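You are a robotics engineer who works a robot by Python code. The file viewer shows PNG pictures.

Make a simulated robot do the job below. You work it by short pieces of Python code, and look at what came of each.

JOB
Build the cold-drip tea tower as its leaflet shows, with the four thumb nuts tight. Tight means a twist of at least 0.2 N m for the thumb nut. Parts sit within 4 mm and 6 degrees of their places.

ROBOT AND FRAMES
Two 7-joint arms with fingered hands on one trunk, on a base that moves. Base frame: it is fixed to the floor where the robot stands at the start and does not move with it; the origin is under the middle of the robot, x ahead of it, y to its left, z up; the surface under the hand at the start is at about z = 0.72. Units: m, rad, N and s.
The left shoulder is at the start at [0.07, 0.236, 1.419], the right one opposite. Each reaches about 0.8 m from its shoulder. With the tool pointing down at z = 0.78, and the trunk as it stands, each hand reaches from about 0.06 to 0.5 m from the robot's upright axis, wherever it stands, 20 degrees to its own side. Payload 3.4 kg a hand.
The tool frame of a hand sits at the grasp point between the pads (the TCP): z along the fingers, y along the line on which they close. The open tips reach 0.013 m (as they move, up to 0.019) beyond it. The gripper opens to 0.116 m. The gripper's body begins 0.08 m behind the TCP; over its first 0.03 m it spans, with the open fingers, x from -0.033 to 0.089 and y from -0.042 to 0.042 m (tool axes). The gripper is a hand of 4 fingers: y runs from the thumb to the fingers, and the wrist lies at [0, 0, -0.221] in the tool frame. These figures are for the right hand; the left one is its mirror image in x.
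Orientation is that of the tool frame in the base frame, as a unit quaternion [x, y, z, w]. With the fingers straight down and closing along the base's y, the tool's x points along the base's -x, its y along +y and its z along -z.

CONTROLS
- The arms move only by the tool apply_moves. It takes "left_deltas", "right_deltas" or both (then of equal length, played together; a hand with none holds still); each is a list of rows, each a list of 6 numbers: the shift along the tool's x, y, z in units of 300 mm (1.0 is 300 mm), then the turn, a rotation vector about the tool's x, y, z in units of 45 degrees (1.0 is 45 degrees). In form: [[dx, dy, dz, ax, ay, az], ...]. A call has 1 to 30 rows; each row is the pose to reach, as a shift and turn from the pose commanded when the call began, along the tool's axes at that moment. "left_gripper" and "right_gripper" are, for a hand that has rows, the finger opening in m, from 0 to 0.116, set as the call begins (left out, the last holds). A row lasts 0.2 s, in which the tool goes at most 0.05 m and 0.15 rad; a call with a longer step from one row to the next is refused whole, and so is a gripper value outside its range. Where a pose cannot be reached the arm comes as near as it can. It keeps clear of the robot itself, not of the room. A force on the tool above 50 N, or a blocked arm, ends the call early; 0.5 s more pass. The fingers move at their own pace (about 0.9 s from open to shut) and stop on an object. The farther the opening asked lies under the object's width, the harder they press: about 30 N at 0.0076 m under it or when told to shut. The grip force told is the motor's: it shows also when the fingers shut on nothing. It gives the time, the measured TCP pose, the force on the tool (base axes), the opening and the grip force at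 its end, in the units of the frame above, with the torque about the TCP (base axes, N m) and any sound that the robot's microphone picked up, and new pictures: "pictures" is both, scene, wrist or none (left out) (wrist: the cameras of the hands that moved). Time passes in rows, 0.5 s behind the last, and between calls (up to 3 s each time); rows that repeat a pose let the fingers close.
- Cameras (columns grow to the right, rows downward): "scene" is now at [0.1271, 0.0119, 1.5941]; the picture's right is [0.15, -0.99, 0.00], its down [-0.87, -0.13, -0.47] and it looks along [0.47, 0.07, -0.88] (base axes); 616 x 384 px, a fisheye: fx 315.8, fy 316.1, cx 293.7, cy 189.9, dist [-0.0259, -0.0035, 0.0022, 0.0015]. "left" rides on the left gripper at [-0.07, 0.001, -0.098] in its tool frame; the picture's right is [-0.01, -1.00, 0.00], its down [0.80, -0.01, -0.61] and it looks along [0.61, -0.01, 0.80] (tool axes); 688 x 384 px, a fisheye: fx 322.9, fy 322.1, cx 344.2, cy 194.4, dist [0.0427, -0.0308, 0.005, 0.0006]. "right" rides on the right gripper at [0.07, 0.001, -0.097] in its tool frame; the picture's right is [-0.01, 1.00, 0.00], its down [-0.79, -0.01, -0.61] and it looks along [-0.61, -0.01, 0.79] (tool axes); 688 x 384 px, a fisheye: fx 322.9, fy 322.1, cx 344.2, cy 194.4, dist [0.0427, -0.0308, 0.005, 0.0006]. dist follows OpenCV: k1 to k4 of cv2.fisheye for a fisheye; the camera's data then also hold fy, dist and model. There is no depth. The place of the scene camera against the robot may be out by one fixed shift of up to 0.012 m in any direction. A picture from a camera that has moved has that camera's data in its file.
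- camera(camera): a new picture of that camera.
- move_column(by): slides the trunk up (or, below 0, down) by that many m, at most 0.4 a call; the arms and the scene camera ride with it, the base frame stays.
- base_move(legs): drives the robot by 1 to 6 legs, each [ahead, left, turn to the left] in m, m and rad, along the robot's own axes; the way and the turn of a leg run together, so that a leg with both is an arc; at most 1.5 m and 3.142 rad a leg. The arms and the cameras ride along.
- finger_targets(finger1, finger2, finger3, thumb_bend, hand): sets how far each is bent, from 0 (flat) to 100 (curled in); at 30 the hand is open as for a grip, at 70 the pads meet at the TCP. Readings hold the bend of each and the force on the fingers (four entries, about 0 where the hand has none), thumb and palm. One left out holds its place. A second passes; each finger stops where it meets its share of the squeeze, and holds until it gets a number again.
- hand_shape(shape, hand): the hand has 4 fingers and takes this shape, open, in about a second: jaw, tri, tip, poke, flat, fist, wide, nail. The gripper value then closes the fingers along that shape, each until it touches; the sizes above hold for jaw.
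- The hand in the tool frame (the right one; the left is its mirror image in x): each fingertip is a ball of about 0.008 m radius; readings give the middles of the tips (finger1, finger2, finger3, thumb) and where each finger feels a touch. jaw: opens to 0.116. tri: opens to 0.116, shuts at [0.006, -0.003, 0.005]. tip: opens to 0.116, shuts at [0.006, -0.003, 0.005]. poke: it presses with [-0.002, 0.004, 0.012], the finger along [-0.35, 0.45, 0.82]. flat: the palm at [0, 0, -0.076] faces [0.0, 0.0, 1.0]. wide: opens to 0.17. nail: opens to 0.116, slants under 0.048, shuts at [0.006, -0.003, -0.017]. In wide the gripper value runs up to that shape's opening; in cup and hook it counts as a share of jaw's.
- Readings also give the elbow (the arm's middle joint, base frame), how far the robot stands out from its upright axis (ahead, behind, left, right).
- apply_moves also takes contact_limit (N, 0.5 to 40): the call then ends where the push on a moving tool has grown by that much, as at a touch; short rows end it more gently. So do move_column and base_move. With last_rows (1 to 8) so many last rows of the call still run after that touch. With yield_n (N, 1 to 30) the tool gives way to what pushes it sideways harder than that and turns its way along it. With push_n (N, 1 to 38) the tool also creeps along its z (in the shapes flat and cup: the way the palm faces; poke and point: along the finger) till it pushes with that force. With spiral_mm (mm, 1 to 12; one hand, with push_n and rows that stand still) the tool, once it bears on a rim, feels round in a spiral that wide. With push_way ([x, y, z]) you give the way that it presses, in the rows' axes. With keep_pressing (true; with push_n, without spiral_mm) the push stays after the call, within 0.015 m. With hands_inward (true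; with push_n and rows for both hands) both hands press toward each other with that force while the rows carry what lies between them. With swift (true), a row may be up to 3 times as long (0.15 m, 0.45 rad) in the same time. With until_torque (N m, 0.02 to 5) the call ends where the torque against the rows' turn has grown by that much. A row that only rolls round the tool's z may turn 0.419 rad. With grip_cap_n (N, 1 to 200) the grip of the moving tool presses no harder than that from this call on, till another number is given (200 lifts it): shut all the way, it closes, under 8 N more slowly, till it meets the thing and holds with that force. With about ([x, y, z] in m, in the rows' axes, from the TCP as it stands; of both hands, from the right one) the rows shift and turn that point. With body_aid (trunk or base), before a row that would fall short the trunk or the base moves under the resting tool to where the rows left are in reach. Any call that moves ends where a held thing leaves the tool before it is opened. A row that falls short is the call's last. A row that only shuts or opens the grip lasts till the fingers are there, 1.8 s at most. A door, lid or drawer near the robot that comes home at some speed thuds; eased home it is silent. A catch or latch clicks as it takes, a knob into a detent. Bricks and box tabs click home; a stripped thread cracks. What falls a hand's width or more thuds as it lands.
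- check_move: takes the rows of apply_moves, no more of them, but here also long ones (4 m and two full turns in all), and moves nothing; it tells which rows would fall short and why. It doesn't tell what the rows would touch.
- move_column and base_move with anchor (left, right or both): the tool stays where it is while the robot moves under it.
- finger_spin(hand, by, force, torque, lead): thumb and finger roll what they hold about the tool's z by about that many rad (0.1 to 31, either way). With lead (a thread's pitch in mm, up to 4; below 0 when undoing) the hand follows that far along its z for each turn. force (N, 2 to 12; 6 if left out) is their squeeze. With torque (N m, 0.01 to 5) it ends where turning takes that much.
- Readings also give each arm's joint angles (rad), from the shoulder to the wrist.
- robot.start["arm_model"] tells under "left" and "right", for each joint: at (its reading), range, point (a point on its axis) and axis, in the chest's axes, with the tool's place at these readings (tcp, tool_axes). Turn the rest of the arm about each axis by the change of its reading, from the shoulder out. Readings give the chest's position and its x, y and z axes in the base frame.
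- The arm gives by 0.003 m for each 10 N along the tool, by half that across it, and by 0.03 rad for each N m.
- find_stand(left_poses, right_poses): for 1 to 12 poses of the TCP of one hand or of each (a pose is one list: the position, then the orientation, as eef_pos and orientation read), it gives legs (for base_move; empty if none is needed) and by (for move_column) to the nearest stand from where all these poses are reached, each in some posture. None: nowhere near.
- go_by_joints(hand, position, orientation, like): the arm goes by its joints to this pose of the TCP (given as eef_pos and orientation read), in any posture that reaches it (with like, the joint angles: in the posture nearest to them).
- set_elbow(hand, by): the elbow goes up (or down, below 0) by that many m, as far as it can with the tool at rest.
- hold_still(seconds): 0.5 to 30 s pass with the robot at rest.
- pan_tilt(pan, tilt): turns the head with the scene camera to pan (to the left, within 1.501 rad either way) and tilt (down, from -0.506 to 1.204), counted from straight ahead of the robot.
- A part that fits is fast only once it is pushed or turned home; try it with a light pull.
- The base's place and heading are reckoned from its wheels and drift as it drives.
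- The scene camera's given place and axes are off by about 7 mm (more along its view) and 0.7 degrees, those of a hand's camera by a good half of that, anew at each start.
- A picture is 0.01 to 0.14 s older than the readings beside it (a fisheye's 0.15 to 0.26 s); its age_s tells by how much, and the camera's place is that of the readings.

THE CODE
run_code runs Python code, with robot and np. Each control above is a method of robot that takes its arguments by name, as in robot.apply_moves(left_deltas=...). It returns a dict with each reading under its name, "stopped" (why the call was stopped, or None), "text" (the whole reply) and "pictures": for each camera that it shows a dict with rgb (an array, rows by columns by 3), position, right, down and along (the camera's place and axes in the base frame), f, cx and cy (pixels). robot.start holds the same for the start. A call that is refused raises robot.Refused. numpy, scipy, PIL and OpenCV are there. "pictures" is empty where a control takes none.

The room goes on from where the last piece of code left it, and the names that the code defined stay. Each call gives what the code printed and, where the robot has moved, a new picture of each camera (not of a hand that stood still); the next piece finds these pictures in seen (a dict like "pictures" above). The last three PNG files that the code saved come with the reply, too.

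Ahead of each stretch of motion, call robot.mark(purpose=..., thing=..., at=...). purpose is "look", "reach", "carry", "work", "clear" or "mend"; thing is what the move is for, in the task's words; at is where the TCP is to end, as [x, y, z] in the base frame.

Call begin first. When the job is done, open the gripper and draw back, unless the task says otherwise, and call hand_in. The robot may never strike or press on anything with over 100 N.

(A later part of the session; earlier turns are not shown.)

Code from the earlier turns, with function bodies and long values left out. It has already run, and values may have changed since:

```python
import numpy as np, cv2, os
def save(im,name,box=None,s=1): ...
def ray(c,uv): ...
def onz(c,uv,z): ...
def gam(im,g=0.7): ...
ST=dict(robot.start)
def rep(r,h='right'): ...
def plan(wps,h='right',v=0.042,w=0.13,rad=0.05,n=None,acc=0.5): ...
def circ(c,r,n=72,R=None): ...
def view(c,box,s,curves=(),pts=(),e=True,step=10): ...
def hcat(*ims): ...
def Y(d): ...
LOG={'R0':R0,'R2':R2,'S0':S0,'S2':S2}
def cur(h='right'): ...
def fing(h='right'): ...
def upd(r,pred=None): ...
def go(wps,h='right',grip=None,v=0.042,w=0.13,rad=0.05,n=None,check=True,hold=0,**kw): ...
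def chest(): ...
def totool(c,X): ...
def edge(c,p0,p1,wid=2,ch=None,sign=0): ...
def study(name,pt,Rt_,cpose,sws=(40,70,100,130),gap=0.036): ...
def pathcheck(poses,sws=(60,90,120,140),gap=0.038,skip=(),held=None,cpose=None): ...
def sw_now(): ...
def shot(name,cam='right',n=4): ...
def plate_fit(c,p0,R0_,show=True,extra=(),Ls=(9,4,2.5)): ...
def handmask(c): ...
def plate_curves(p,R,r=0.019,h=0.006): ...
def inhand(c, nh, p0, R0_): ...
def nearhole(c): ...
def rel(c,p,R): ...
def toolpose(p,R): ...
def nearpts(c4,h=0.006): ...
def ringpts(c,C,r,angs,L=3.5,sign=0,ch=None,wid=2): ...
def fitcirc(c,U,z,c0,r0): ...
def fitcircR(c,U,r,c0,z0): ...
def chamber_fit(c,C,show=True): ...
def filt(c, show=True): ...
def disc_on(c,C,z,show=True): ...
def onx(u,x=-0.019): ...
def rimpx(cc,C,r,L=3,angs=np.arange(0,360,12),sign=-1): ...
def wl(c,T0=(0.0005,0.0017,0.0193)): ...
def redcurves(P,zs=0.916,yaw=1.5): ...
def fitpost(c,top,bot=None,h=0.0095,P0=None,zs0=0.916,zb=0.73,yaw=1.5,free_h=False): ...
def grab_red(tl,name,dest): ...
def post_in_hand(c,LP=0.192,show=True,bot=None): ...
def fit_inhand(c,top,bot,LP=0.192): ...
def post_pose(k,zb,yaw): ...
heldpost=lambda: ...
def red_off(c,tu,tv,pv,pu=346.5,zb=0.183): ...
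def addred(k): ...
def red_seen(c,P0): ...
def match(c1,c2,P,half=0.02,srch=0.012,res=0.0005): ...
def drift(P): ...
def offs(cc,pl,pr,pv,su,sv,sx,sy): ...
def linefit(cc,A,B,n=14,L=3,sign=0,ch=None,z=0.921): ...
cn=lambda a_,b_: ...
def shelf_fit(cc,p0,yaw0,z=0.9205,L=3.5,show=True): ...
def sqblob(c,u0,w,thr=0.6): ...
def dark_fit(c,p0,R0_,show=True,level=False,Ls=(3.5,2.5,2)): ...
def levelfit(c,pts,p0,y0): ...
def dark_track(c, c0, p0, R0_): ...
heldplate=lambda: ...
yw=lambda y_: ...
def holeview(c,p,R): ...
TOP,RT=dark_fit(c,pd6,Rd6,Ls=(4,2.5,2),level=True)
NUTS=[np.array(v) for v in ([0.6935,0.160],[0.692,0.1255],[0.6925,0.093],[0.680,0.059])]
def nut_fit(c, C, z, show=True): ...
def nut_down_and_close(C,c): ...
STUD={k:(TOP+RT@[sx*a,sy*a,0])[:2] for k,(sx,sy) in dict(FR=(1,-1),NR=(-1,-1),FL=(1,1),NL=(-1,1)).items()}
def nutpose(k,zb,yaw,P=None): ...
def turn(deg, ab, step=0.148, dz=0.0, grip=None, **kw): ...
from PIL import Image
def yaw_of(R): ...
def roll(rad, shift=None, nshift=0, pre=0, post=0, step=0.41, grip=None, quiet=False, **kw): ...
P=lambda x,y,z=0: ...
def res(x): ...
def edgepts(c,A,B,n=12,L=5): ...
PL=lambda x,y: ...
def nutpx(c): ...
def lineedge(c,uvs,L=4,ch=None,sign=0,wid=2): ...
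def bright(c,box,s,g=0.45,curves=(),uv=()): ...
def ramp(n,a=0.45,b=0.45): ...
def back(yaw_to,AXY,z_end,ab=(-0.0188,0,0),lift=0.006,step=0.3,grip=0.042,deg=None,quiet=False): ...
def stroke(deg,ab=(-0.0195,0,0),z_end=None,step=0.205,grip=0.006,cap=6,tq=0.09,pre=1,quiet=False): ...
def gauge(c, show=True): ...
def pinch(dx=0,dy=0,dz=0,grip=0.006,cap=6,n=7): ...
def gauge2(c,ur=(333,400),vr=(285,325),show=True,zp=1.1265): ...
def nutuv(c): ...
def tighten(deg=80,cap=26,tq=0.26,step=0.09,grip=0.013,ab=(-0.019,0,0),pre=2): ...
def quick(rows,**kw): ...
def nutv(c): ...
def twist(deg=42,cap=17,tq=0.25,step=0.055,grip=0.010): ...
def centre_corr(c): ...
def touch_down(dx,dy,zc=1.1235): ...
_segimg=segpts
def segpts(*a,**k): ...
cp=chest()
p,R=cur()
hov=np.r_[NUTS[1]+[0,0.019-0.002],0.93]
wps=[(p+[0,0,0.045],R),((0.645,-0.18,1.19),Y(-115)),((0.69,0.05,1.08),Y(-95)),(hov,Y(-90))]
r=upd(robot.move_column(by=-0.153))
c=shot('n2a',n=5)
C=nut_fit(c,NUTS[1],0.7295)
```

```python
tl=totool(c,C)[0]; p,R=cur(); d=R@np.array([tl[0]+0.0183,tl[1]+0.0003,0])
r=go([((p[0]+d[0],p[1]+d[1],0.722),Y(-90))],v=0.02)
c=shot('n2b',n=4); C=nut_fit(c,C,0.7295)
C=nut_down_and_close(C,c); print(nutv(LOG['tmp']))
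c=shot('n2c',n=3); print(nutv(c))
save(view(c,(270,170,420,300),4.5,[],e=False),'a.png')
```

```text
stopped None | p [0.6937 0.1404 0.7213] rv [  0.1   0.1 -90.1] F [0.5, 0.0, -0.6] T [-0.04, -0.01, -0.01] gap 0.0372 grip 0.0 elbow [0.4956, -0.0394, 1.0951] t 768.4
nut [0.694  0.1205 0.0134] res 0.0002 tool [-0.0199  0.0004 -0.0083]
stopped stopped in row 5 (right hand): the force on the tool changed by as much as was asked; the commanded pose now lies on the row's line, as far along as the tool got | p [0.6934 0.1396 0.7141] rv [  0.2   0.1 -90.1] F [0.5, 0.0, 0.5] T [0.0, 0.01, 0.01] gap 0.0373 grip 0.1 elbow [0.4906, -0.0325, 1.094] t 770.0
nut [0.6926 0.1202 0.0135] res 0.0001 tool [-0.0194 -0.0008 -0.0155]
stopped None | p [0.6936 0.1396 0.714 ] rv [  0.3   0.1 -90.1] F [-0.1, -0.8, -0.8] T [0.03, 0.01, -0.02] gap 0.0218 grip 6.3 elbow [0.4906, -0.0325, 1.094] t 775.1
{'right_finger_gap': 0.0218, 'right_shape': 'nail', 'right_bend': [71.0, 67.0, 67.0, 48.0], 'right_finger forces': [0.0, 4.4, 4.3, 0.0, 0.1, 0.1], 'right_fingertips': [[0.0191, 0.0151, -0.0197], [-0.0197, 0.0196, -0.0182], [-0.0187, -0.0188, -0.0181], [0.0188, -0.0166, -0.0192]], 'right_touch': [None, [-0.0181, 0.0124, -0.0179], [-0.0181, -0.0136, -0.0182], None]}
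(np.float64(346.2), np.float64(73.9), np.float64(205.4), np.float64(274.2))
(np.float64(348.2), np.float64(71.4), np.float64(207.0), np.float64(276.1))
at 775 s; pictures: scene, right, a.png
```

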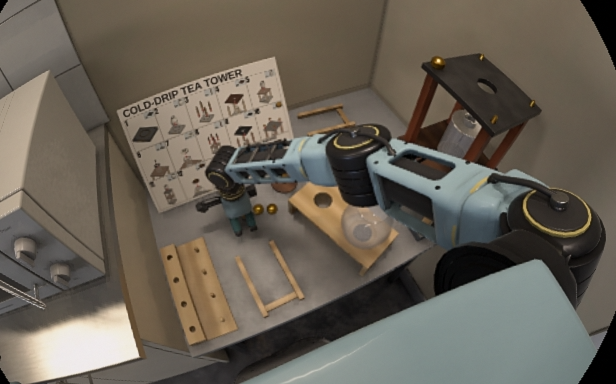

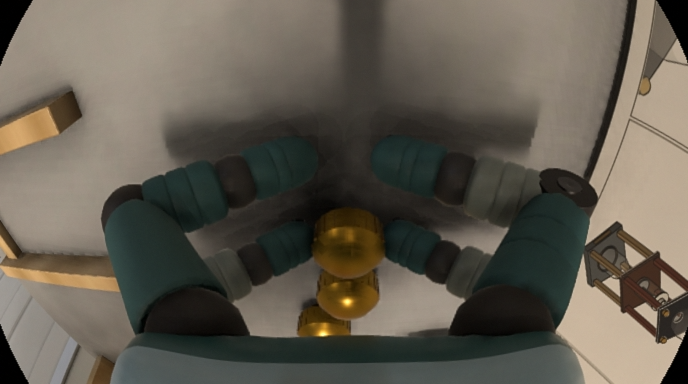

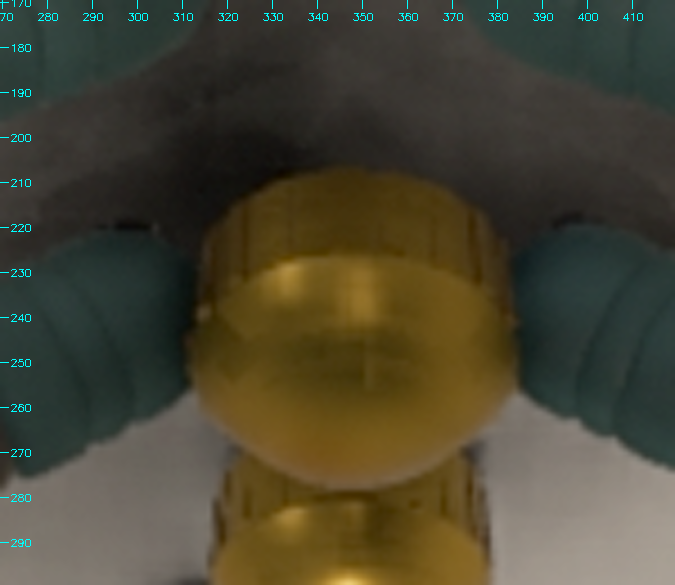

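```python
pt,Rt_=nutpose('NR',1.164,-55)
robot.mark(purpose='carry',thing='thumb nut',at=[float(v) for v in nutpose('NR',1.136,-55)[0]])
r=upd(robot.move_column(by=0.152)); rep(r); print(ST['right_finger forces'],ST['chest position'])
assert min(ST['right_finger forces'][1:3])>2.5
wps=[((0.69,0.13,1.05),Y(-90)),((0.645,-0.05,1.195),Y(-85)),(pt+[0.0,0.012,0.036],Rt_),(pt,Rt_)]
pathcheck(plan(wps,rad=[0.06,0.06,0.02]),sws=(70,90),gap=0.022)
```

```text
stopped None | p [0.6947 0.1392 0.8646] rv [  0.3   0.2 -90.1] F [0.4, 0.2, -1.2] T [0.0, -0.02, -0.01] gap 0.0218 grip 5.7 elbow [0.4914, -0.0328, 1.2455] t 778.1
[0.1, 4.4, 4.3, 0.0, 0.0, 0.0] [0.1712, 0.1836, 1.3906]
hand: wall 0.026 redNR 0.029 top 0.038 redNL 0.067
 arm 70 wall 0.043 redNL 0.121 top 0.127
 arm 90 wall 0.043 top 0.173 redNL 0.182
 d 0.338..0.552 22 rows every row is in reach
at 778 s; pictures: scene, right, left
```

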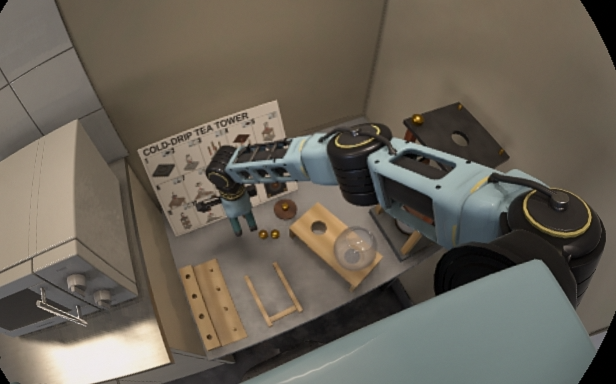

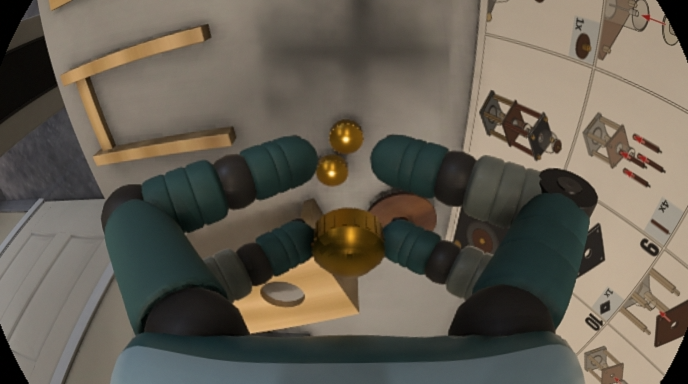

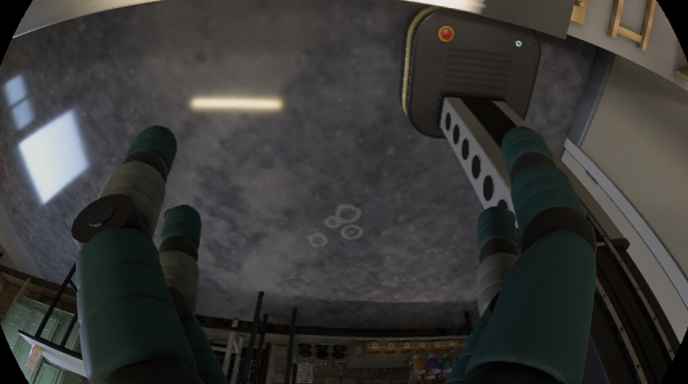

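```python
r=go(wps,rad=[0.06,0.06,0.02],v=0.04); fing(); sw_now()
c=shot('n2d',n=6); print(nutv(c))
Image.fromarray(gam(c['rgb'])).resize((1376,768),Image.LANCZOS).save('b.png')
save(view(c,(270,150,420,300),5.5,[circ(np.r_[STUD['NR'],1.139],0.004)]+plate_curves(TOP,RT),e=False),'a.png')
```

```text
stopped None | p [ 0.4562 -0.3992  1.1574] rv [  0.   -0.  -54.8] F [-1.2, 0.3, -1.0] T [-0.02, 0.02, -0.02] gap 0.0218 grip 6.3 elbow [0.1697, -0.306, 1.4016] t 786.2
{'right_finger_gap': 0.0218, 'right_shape': 'nail', 'right_bend': [71.0, 67.0, 68.0, 48.0], 'right_finger forces': [0.1, 4.1, 4.1, 0.1, 0.1, 0.0], 'right_fingertips': [[0.0191, 0.0151, -0.0197], [-0.0197, 0.0196, -0.0182], [-0.0187, -0.0188, -0.0181], [0.0188, -0.0166, -0.0192]], 'right_touch': [None, [-0.0195, 0.014, -0.0179], [-0.0183, -0.012, -0.0172], None]}
swivel 93 d 0.404 arm wall 0.042 redNR 0.201 top 0.213 [1.522, 2.121, -1.592, 1.803, 1.581, -1.504, -0.84]
(np.float64(349.0), np.float64(73.3), np.float64(208.0), np.float64(276.2))
at 787 s; pictures: scene, right, b.png, a.png
```

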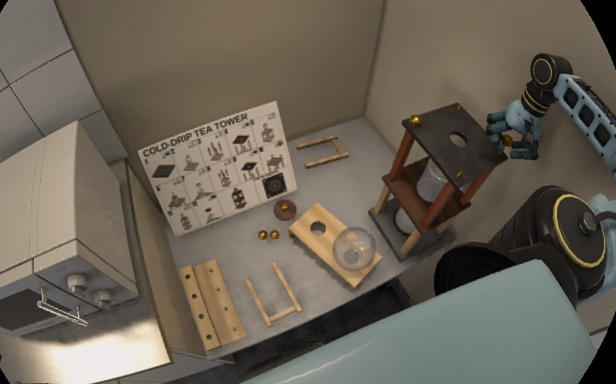

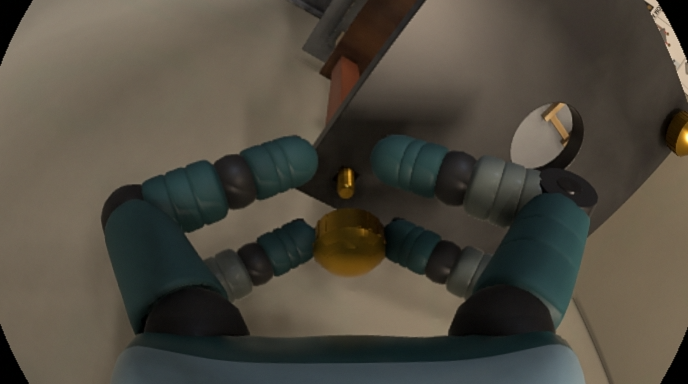

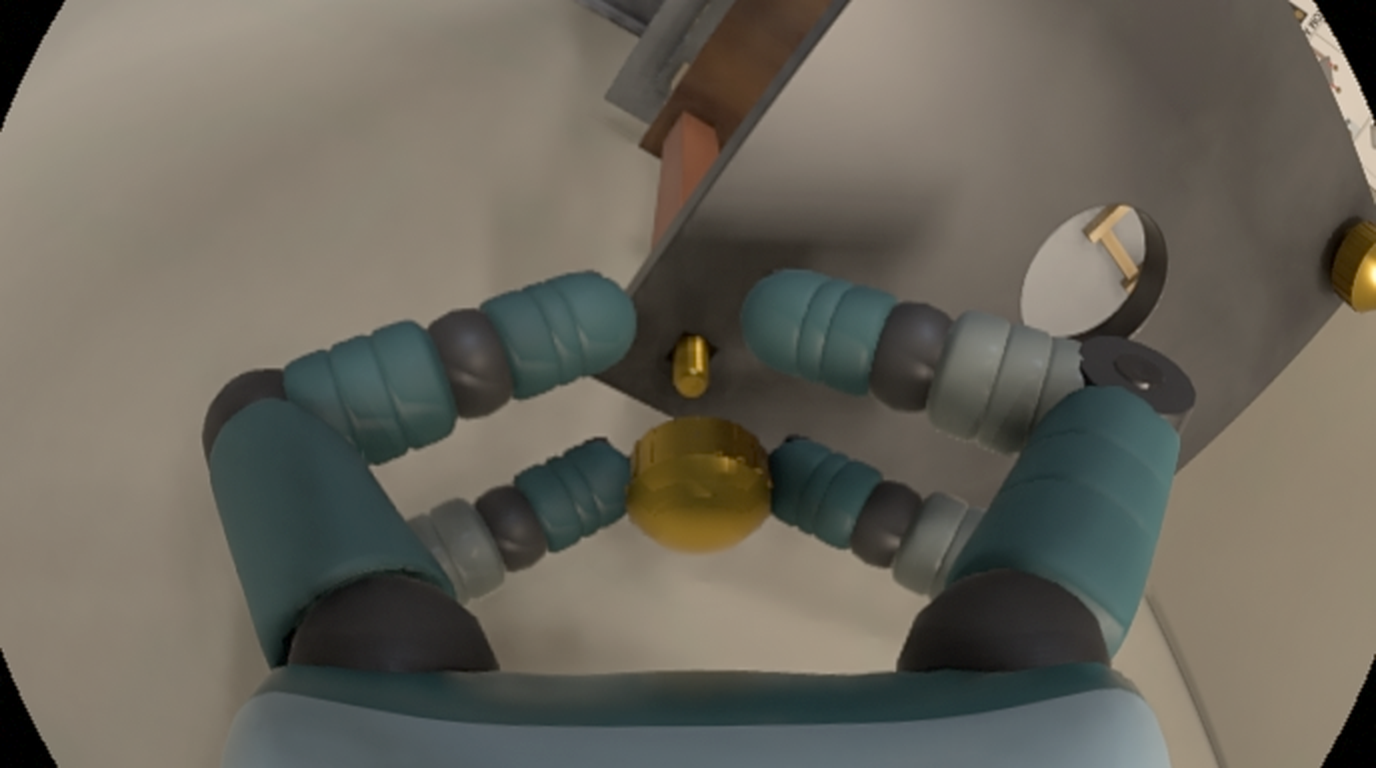

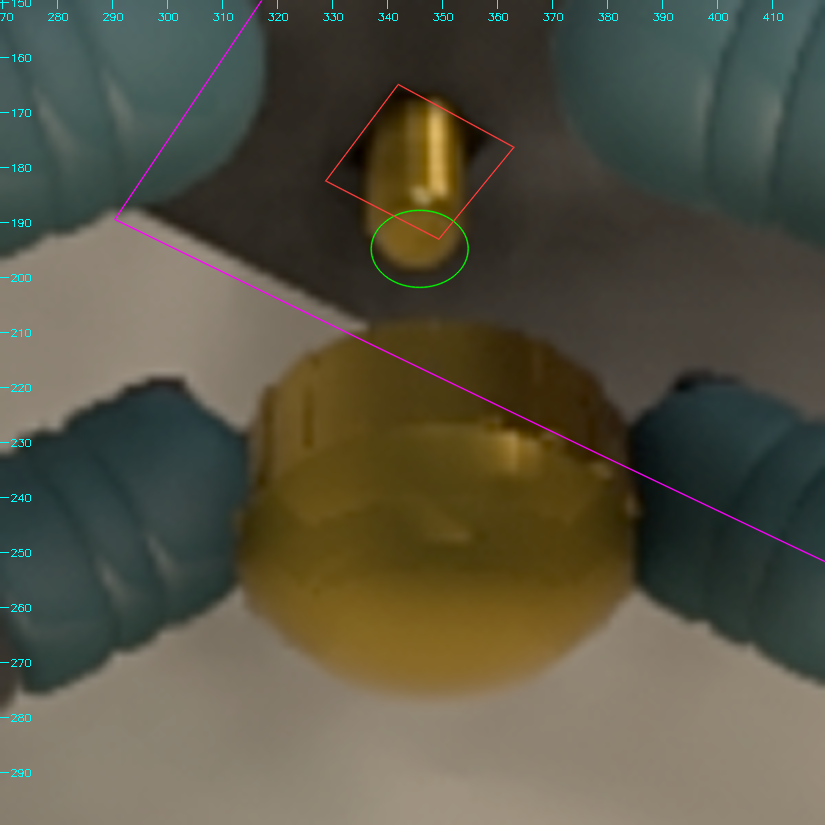

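```python
def held_offset(c,uv):
    St=onz(c,np.array([uv],float),1.139)[0]; ts=totool(c,St)[0]
    u,w,foot,far=nutv(c)
    X=onz(c,np.array([[u,foot]]),c['tcp'][2]+0.007)[0]; tn=totool(c,X)[0]-[0.0134,0,0]
    return St,ts,tn
print(held_offset(LOG['R133'],(347,195.5)))
St,ts,tn=held_offset(c,(345.2,191.7)); print(St,ts,tn)
```

```text
(array([ 0.6124, -0.2627,  1.139 ]), array([-0.0188,  0.0005,  0.0182]), array([-0.0109,  0.0004, -0.007 ]))
[ 0.4655 -0.414   1.139 ] [-0.0174 -0.0009  0.0184] [-0.0194  0.0006 -0.007 ]
at 787 s; pictures: none, as the robot has not moved
```

```python
p,R=cur(); d=R@np.array([0.0007,-0.0014,0])
r=go([((p[0]+d[0],p[1]+d[1],1.145),R),((p[0]+d[0],p[1]+d[1],1.1262),R)],v=0.004,rad=0.003,contact_limit=2.0)
ST['right_touch']=r.get('right_touch'); fing()
c=shot('n2e',n=5); print(nutv(c))
save(bright(c,(250,150,450,300),5,curves=plate_curves(TOP,RT)),'a.png')
```

```text
stopped stopped in row 10 (right hand): the force on the tool changed by as much as was asked; the commanded pose now lies on the row's line, as far along as the tool got | p [ 0.4542 -0.4     1.1291] rv [  0.   -0.  -54.7] F [-0.2, 0.7, 1.0] T [0.0, 0.02, -0.01] gap 0.0216 grip 5.2 elbow [0.165, -0.3048, 1.3963] t 792.2
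{'right_finger_gap': 0.0216, 'right_shape': 'nail', 'right_bend': [71.0, 67.0, 68.0, 48.0], 'right_finger forces': [0.0, 4.9, 4.7, 0.0, 0.0, 0.0], 'right_fingertips': [[0.0191, 0.0151, -0.0197], [-0.0197, 0.0196, -0.0182], [-0.0187, -0.0188, -0.0181], [0.0188, -0.0166, -0.0192]], 'right_touch': [None, [-0.0183, 0.0144, -0.0171], [-0.0172, -0.0132, -0.0178], None]}
(np.float64(349.0), np.float64(73.0), np.float64(207.4), np.float64(277.9))
at 793 s; pictures: scene, right, a.png
```

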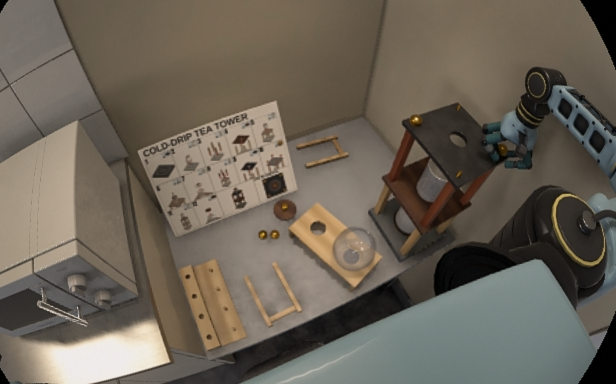

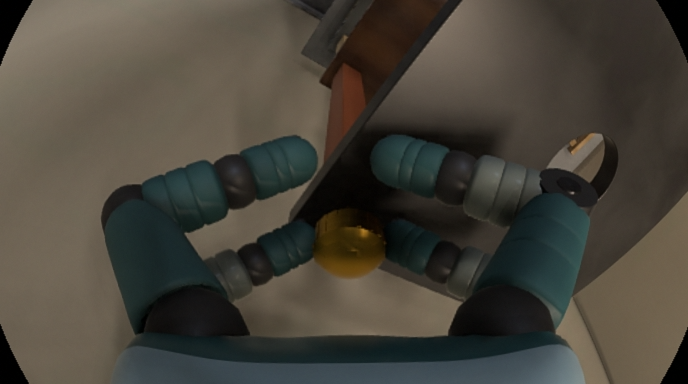

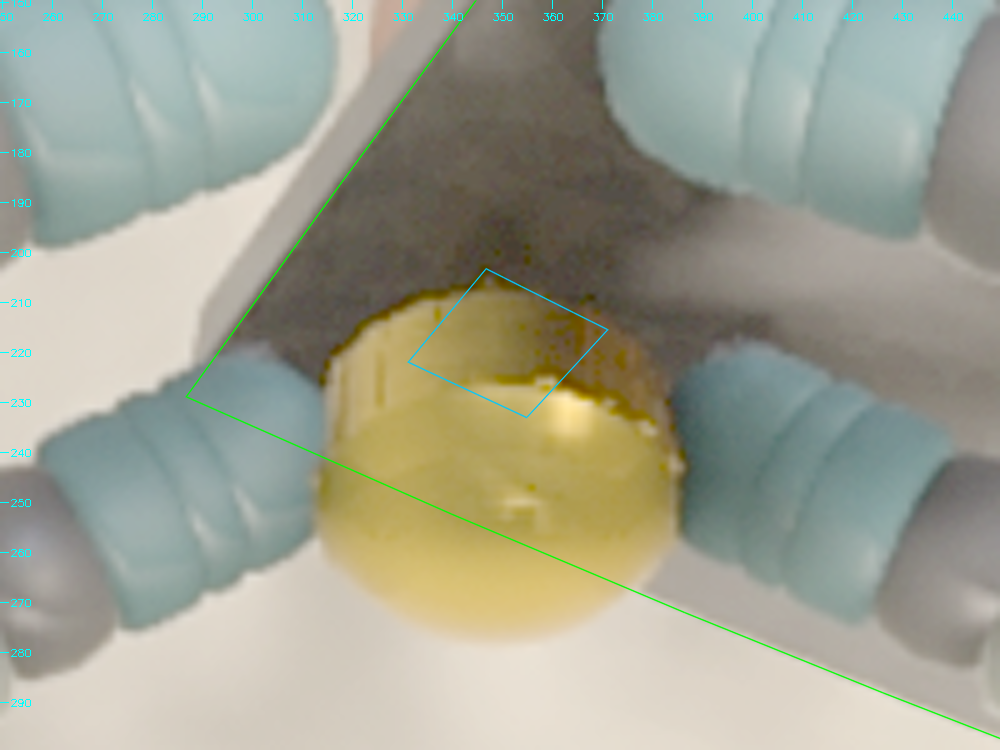

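```python
robot.mark(purpose='work',thing='thumb nut',at=[0.48,-0.4,1.128])
r=turn(84,[-0.019,0.0005,0],push_n=2,until_torque=0.1)
c=shot('n2f',n=3); print(nutv(c))
p,R=cur(); AX=(p+R@np.array([-0.019,0.0005,0]))[:2]; print(AX)
r=back(-41,AX,1.128,ab=(-0.019,0,0),lift=0.002,step=0.25,grip=0.036)
c2=shot('n2g',n=5); print(nutv(c2))
save(hcat(view(c,(270,170,420,300),4.5,[],e=False),view(c2,(270,170,420,300),4.5,[],e=False)),'a.png')
```

```text
turn 84 ->  | axis [ 0.4655 -0.4154  1.128 ] yaw -139 q7 0.646 F [0.3, 0.0, 0.0] T [-0.02, -0.01, -0.02] ff [0.1, 5.0, 4.8] t 795.5 
(np.float64(352.8), np.float64(64.2), np.float64(206.4), np.float64(278.3))
[ 0.4655 -0.4154]
back 98  | axis [ 0.466  -0.4156  1.1266] yaw -41 q7 -1.087 F [0.5, -0.6, 0.5] ff [0.1, 0.0, 0.0, 0.1, 0.0, 0.0] t 798.7 
(np.float64(346.5), np.float64(69.2), np.float64(210.7), np.float64(280.6))
at 799 s; pictures: scene, right, a.png
```

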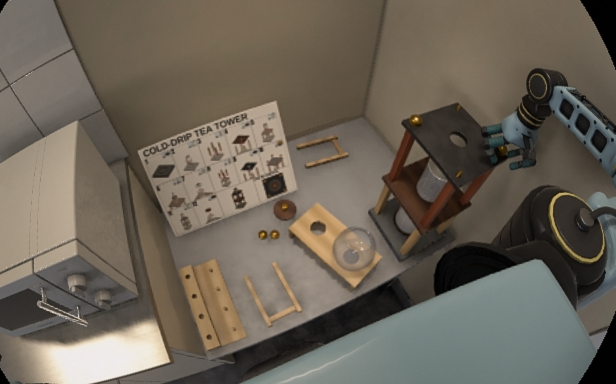

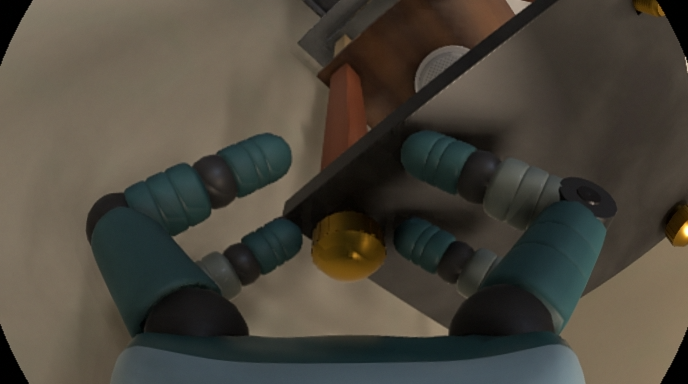

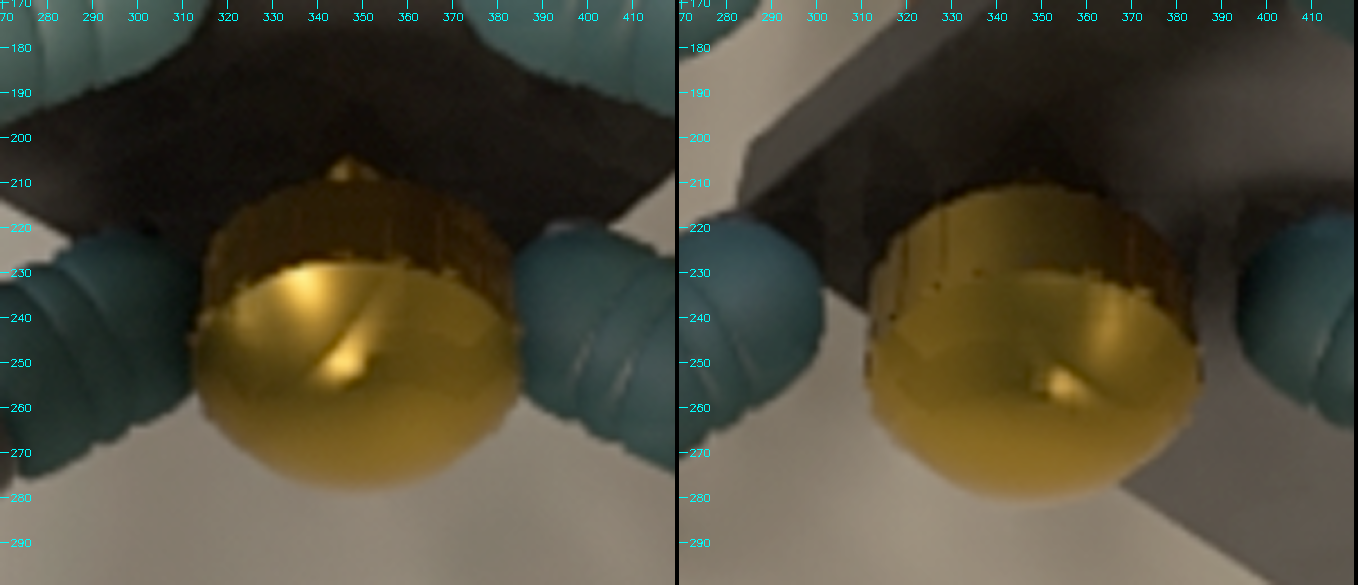

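```python
def nutm(c,v0):
    far=edge(c,(348,v0+69.5-9),(348,v0+69.5+9),5,(1,0,-1.3),-1)[1]
    vv=far-27
    l=edge(c,(299,vv),(322,vv),3,(1,0,-1.3),1)[0]; r_=edge(c,(373,vv),(396,vv),3,(1,0,-1.3),-1)[0]; u=(l+r_)/2
    foot=edge(c,(u,v0-9),(u,v0+9),6,(1,0,-1.3),1)[1]
    return u,r_-l,foot,far
def rundown(name,y0,y1,gap,nmax,ims,zs=1.1272,dz=0.0006,cap=8,tq=0.075,first_back=False,step=0.22,show=True):
    global AX
    for i in range(nmax):
        if i or first_back:
            r=back(y0,AX,zs,ab=(-0.019,0,0),lift=0.003,step=0.26,grip=0.036,quiet=True)
            if r['stopped'] or max(ST['right_finger forces'])>1.5 or np.linalg.norm(ST['right_wrist_force'])>3.5: print('after back',r['stopped'],ST['right_finger forces'],ST['right_wrist_force']); return gap,False
        c=shot(name,n=2); p,R=cur(); v0=201.4-2000*(p[2]-1.127)+2000*gap
        u,w,foot,far=nutm(c,v0); ims.append(view(c,(295,185,400,295),2.2,[],e=False))
        ok=abs(far-foot-69.6)<3 and abs(w-74.5)<5
        v=(foot+far-69.6)/2; dx=(v0-v)/1.85*0.001; dy=(u-348)*0.00037; dzz=p[2]-zs
        print('u %.1f w %.1f foot %.1f far %.1f z %.4f | dx %.4f dy %.4f gap %.4f'%(u,w,foot,far,p[2],dx,dy,gap),end=' ')
        if not ok or abs(dx)>0.0045 or abs(dy)>0.004: print('CHECK'); return gap,False
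        A=p+R@np.array([-0.019+dx,dy,0]); AX=0.6*AX+0.4*A[:2]
        deg=(yaw_of(R)-y1)%360; n=int(np.ceil(np.radians(deg)/step+1.2)); f=ramp(n,0.5,0.55)
        sh=np.array([dx*0.8,dy*0.8,dzz])
        rows=[np.r_[sh/0.3,0,0,a/45] for a in (0.1,0.2,0.3)]+[np.r_[(sh+[0,0,dz*a])/0.3,0,0,(0.3+(deg-0.3)*a)/45] for a in f]
        ya=yaw_of(R)
        r=upd(robot.apply_moves(right_deltas=[[float(v) for v in x] for x in rows],about=[-0.019,0,0],until_torque=tq,swift=True,right_gripper=0.010,grip_cap_n=cap)); p,R=cur()
        t=r.get('right_touch'); tp=r['right_fingertips']; held=bool(t and t[1] and t[2])
        off=np.mean([t[i_][0]-tp[i_][0] for i_ in (1,2)]) if held else np.nan
        turned=(ya-yaw_of(R)+5)%360-5; gap-=0.00125*turned/360
        print('| %.0f deg'%turned,(r['stopped'] or '')[28:60],'ff',ST['right_finger forces'][:5],'F',ST['right_wrist_force'],'Tz',ST['right_ft_torque'][2],'off %.4f'%off,'z %.4f'%p[2])
        if r['stopped'] or not held or abs(off)>0.0022: return gap,True
    return gap,None
def sheet(ims,name='a.png',k=6):
    ims=list(ims)
    while len(ims)%k: ims.append(ims[0]*0)
    save(np.vstack([hcat(*ims[i:i+k]) for i in range(0,len(ims),k)]),name)
ims=[]; gap,st=rundown('n2h',-41,-139,0.0048,4,ims,zs=1.1275,dz=0.0009); print(gap,st,AX); sheet(ims)
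```

```text
u 348.3 w 74.9 foot 210.6 far 280.6 z 1.1266 | dx 0.0006 dy 0.0001 gap 0.0048 | 98 deg  ff [0.0, 8.2, 7.7, 0.0, 0.0] F [1.2, 0.5, -3.0] Tz 0.01 off 0.0001 z 1.1273
u 350.5 w 73.8 foot 209.2 far 278.1 z 1.1280 | dx -0.0002 dy 0.0009 gap 0.0045 | 98 deg  ff [0.0, 8.8, 8.4, 0.1, 0.0] F [0.4, -0.2, 0.2] Tz 0.05 off 0.0006 z 1.1281
u 349.2 w 74.2 foot 211.7 far 281.5 z 1.1266 | dx -0.0007 dy 0.0005 gap 0.0041 | 98 deg  ff [0.0, 4.8, 4.8, 0.1, 0.0] F [-0.3, 0.5, -1.0] Tz -0.01 off 0.0006 z 1.1265
u 350.7 w 73.7 foot 210.8 far 279.4 z 1.1264 | dx -0.0001 dy 0.0010 gap 0.0038 | 98 deg  ff [0.0, 6.9, 6.7, 0.0, 0.1] F [1.7, 0.9, -1.0] Tz 0.03 off -0.0010 z 1.1270
0.003436845667989644 None [ 0.4659 -0.4146]
at 820 s; pictures: scene, right, a.png
```

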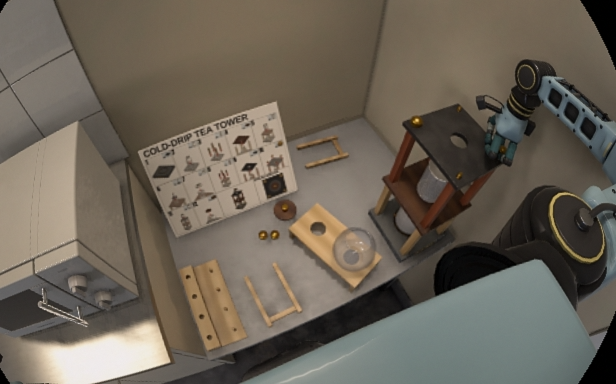

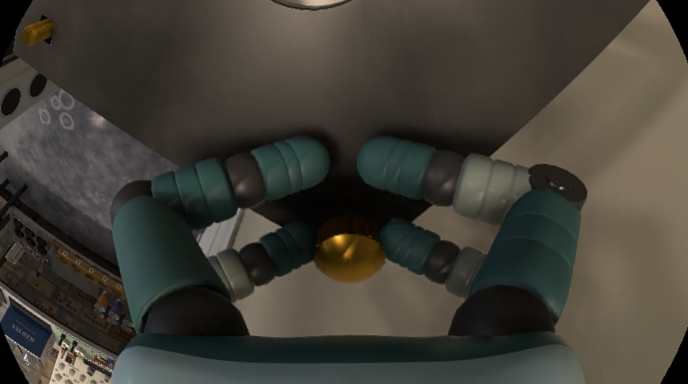

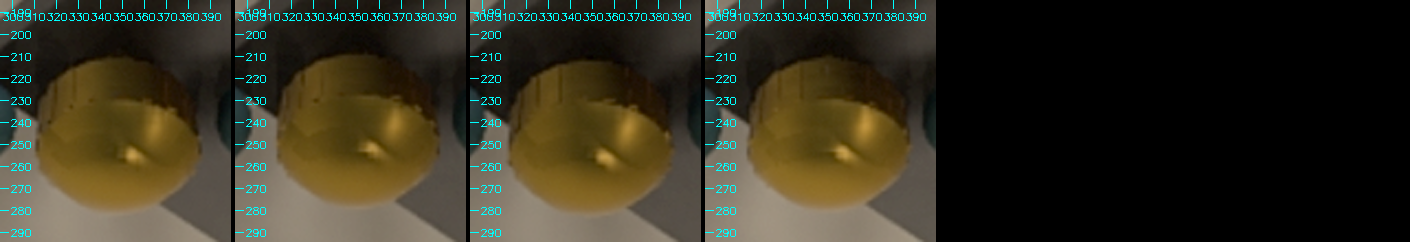

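```python
def gaugeNR(c):
    Ua=lineedge(c,segpts(c,PL(-.095,-.095),PL(0.03,-.095),ur=(385,420)),6,None,0,3)   # right edge
    Ub=lineedge(c,segpts(c,PL(-.095,-.095,)-[0,0,0.012],PL(-.095,0)-[0,0,0.012],ur=(292,318)),6,None,0,3)   # near edge, lower rim
    b=np.median((onz(c,Ua,1.1265)-TOP)@RT[:,1])+0.095; a=np.median((onz(c,Ub,1.1145)-TOP)@RT[:,0])+0.095
    S=PL(-.075+a,-.075+b); u,w,foot,far=nutm(c,208)
    d=ray(c,np.array([[u,(foot+far-69.6)/2]]))[0]; t=(np.linalg.norm(S[:2]-c['position'][:2])-0.0134)/np.linalg.norm(d[:2])
    print('a %.4f b %.4f'%(a,b),'tool',totool(c,S)[0].round(4),'nut bottom %.4f'%(c['position'][2]+t*d[2]))
gaugeNR(LOG['n2g']); gaugeNR(LOG['n2h'])
ims=[]; gap,st=rundown('n2i',-41,-139,gap,5,ims,zs=1.127,dz=0.0006,first_back=True); print(gap,st,AX); sheet(ims)
gaugeNR(LOG['n2i'])
```

```text
a 0.0000 b 0.0030 tool [-0.0174  0.0029  0.    ] nut bottom 1.1369
a 0.0001 b 0.0041 tool [-0.0184  0.0041 -0.0001] nut bottom 1.1350
u 346.6 w 73.0 foot 211.9 far 280.2 z 1.1269 | dx -0.0015 dy -0.0005 gap 0.0034 | 98 deg  ff [0.0, 7.9, 7.4, 0.1, 0.1] F [1.3, 2.1, -1.2] Tz 0.0 off -0.0009 z 1.1269
u 346.6 w 73.5 foot 209.3 far 278.1 z 1.1271 | dx -0.0008 dy -0.0005 gap 0.0031 | 98 deg  ff [0.0, 6.5, 6.1, 0.1, 0.0] F [1.3, 1.0, -1.4] Tz 0.04 off -0.0012 z 1.1263
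u 345.0 w 73.3 foot 209.6 far 277.8 z 1.1268 | dx -0.0009 dy -0.0011 gap 0.0028 | 98 deg  ff [0.1, 6.5, 6.0, 0.0, 0.0] F [1.5, 1.6, 0.2] Tz 0.04 off -0.0007 z 1.1267
u 346.9 w 72.3 foot 210.9 far 278.6 z 1.1275 | dx -0.0025 dy -0.0004 gap 0.0024 | 98 deg  ff [0.0, 6.0, 6.0, 0.0, 0.0] F [0.8, 0.9, 0.3] Tz 0.03 off 0.0002 z 1.1260
u 346.4 w 73.6 foot 206.6 far 275.2 z 1.1271 | dx -0.0004 dy -0.0006 gap 0.0021 | 98 deg  ff [0.0, 8.2, 8.4, 0.0, 0.1] F [0.8, 0.8, 0.9] Tz 0.04 off 0.0002 z 1.1263
0.0017350464195455837 None [ 0.4659 -0.4164]
a 0.0009 b 0.0027 tool [-0.0175  0.0034  0.0006] nut bottom 1.1334
at 856 s; pictures: scene, right, a.png
```

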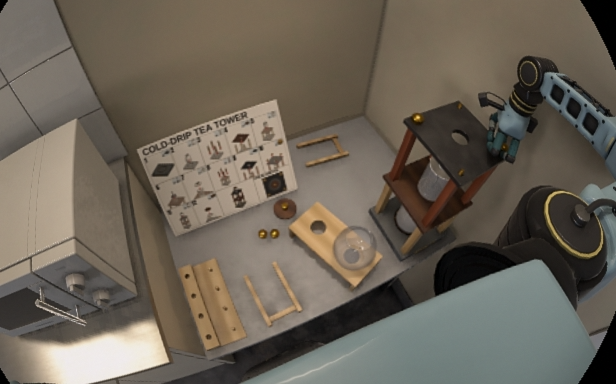

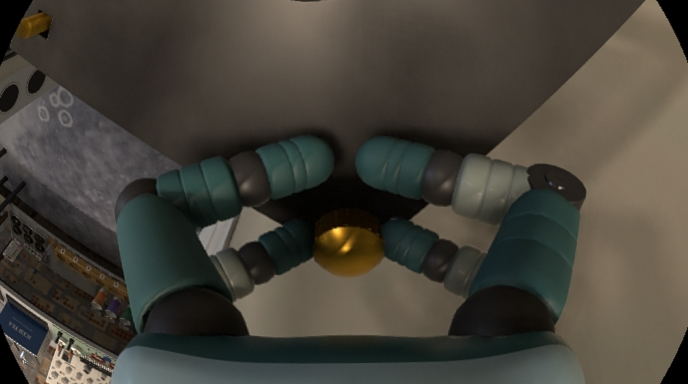

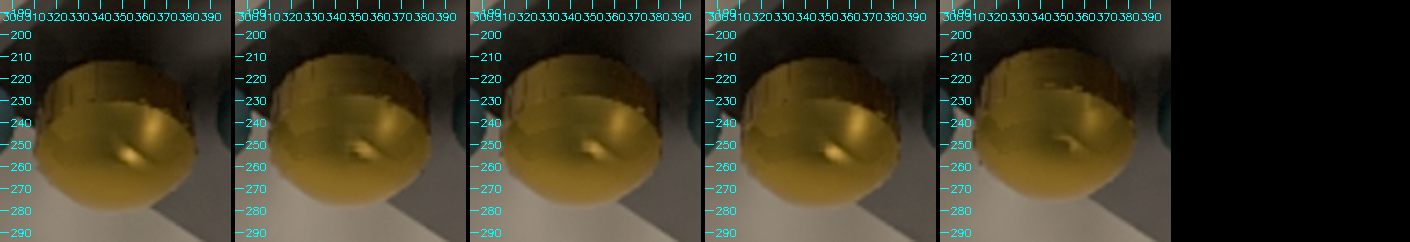

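```python
ims=[]; gap,st=rundown('n2j',-41,-139,gap-0.0002,7,ims,zs=1.1268,dz=0.0005,first_back=True); print(gap,st,AX); sheet(ims,k=7)
gaugeNR(LOG['n2j'])
```

```text
u 347.5 w 73.2 foot 207.9 far 276.6 z 1.1272 | dx -0.0018 dy -0.0002 gap 0.0015 | 98 deg  ff [0.1, 5.8, 5.9, 0.1, 0.0] F [1.0, 0.7, -0.4] Tz 0.03 off -0.0002 z 1.1253
u 350.9 w 72.0 foot 206.7 far 273.8 z 1.1274 | dx -0.0013 dy 0.0011 gap 0.0012 | 98 deg  ff [0.1, 5.5, 5.2, 0.0, 0.0] F [1.6, 1.0, -1.1] Tz 0.01 off -0.0000 z 1.1265
u 348.9 w 73.1 foot 203.7 far 272.6 z 1.1277 | dx -0.0008 dy 0.0003 gap 0.0009 | 98 deg  ff [0.0, 6.6, 7.0, 0.0, 0.0] F [-0.1, 1.0, -1.5] Tz 0.04 off 0.0001 z 1.1258
u 345.8 w 73.1 foot 206.4 far 274.2 z 1.1254 | dx 0.0000 dy -0.0008 gap 0.0005 | 98 deg  ff [0.0, 7.3, 7.1, 0.0, 0.0] F [1.8, 0.6, -0.9] Tz 0.02 off -0.0017 z 1.1265
u 355.3 w 73.9 foot 200.3 far 268.4 z 1.1271 | dx 0.0011 dy 0.0027 gap 0.0002 | 98 deg  ff [0.0, 6.6, 5.9, 0.1, 0.1] F [0.9, 0.2, -1.2] Tz 0.02 off -0.0009 z 1.1265
u 350.4 w 73.6 foot 203.8 far 271.6 z 1.1272 | dx -0.0012 dy 0.0009 gap -0.0002 | 98 deg  ff [0.1, 6.5, 5.0, 0.0, 0.0] F [2.8, 2.1, -0.6] Tz 0.08 off -0.0024 z 1.1259
-0.0005056222347026016 True [ 0.4666 -0.4166]
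a 0.0005 b 0.0025 tool [-0.0174  0.0039  0.0006] nut bottom 1.1319
at 894 s; pictures: scene, a.png
```

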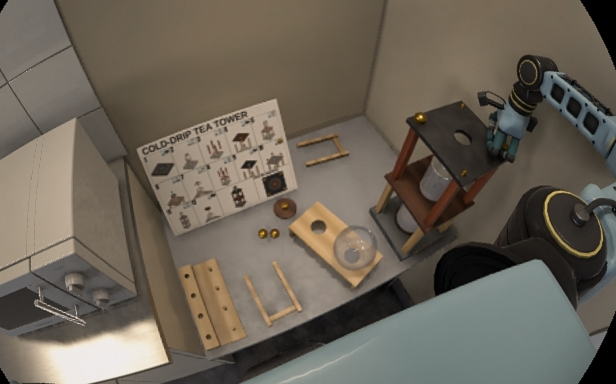

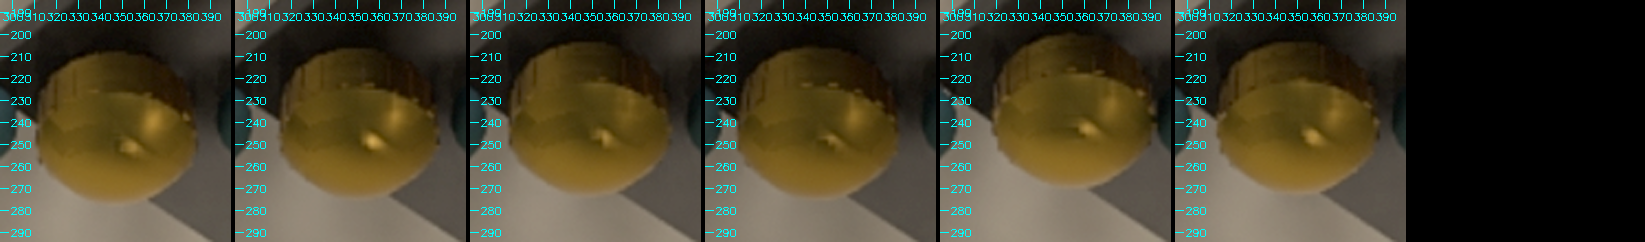

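```python
r=back(-80,AX,1.127,ab=(-0.019,0,0),lift=0.003,step=0.2,grip=0.036)
c=shot('n2k',n=5); p,R=cur(); v0=201.4-2000*(p[2]-1.127); m=nutm(c,v0); print(m,v0)
dx=(v0-(m[2]+m[3]-69.6)/2)/1.85*0.001; dy=(m[0]-348)*0.00037; print(dx,dy)
assert abs(dx)<0.004 and abs(dy)<0.004 and abs(m[3]-m[2]-69.6)<3
touch_down(dx,dy,zc=1.1232)
c2=shot('n2l',n=4); print(nutm(c2,207))
save(hcat(view(c,(270,170,420,300),4.5,[],e=False),view(c2,(270,170,420,300),4.5,[],e=False)),'a.png')
```

```text
back 59  | axis [ 0.4652 -0.417   1.1275] yaw -80 q7 -0.386 F [0.3, -0.3, 0.3] ff [0.1, 0.1, 0.0, 0.0, 0.1, 0.1] t 896.8 
(np.float64(352.9), np.float64(75.90000000000003), np.float64(197.82269089415917), np.float64(267.0726908941592)) 200.47269089415917
0.0015270270270270054 0.0018129999999999915
stopped stopped in row 5 (right hand): the force on the tool changed by as much as was asked; the commanded pose now lies on the row's line, as far along as the tool got | p [ 0.4639 -0.397   1.1244] rv [ -0.1  -0.1 -80. ] F [0.0, -0.8, 0.5] T [0.02, -0.03, -0.01] gap 0.0347 grip 0.0 elbow [0.1754, -0.3089, 1.4027] t 898.6
[0.6, 0.5, 0.0, 0.0, 0.1, 0.0]
(np.float64(345.5), np.float64(75.0), np.float64(206.6), np.float64(276.15))
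at 899 s; pictures: scene, right, a.png
```

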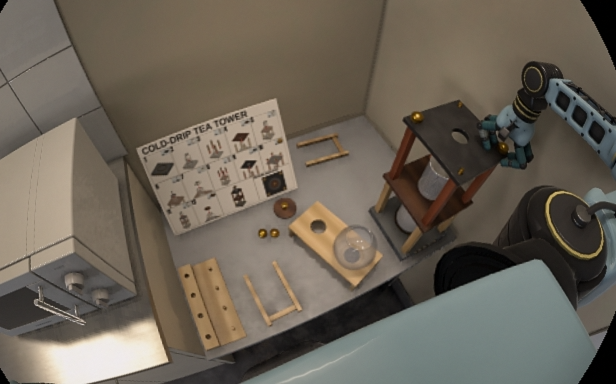

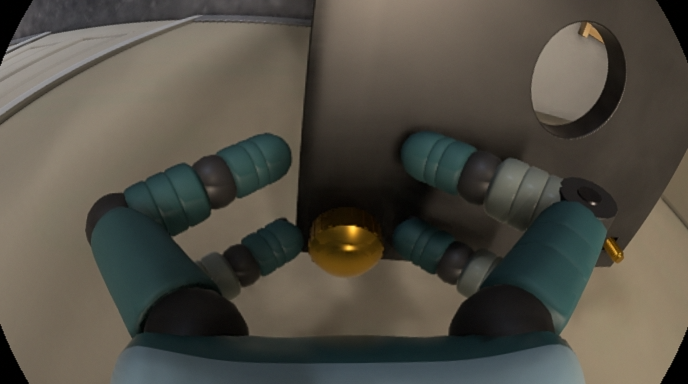

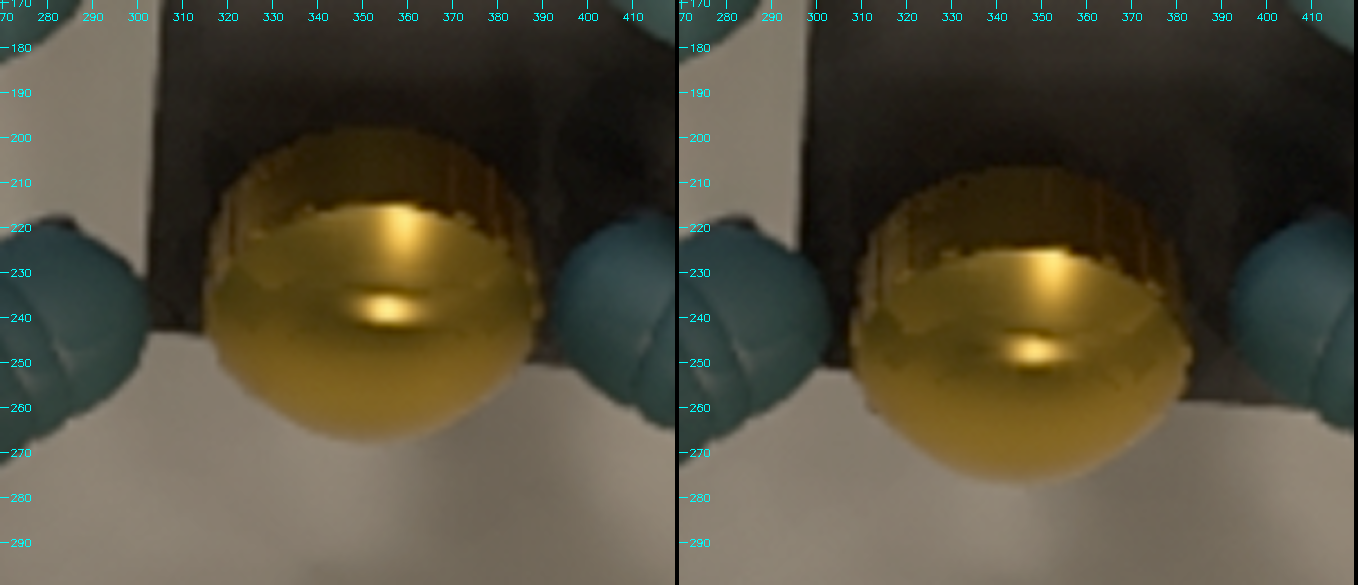

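```python
pics=[c2]
r,off,Tn=twist(deg=54,cap=17,tq=0.26)
r=upd(robot.apply_moves(right_deltas=[[0,0,-0.0015/0.3,0,0,0],[0,0,-0.003/0.3,0,0,0]],right_gripper=0.040)); rep(r); print(ST['right_finger forces'])
pics.append(shot('n2m',n=4))
save(hcat(*[view(c_,(290,170,405,290),3,[],e=False) for c_ in pics]),'a.png')
```

```text
t 904.2  yaw -134.2 Tnut 0.06 F [4.6 3.7 2.2] grip 0.1 ff [0.0, 6.6, 0.1, 0.0, 0.1, 0.1] off nan dz nan tips [-0.0195, 0.0144, -0.0158] [-0.0185, -0.0128, -0.0167] 
stopped None | p [ 0.4812 -0.4025  1.1269] rv [  -0.3    0.1 -134.4] F [-0.5, 0.4, -0.3] T [0.01, -0.01, 0.0] gap 0.0397 grip 0.1 elbow [0.1935, -0.3114, 1.4044] t 905.2
[0.1, 0.0, 0.0, 0.0, 0.1, 0.0]
at 905 s; pictures: scene, right, a.png
```

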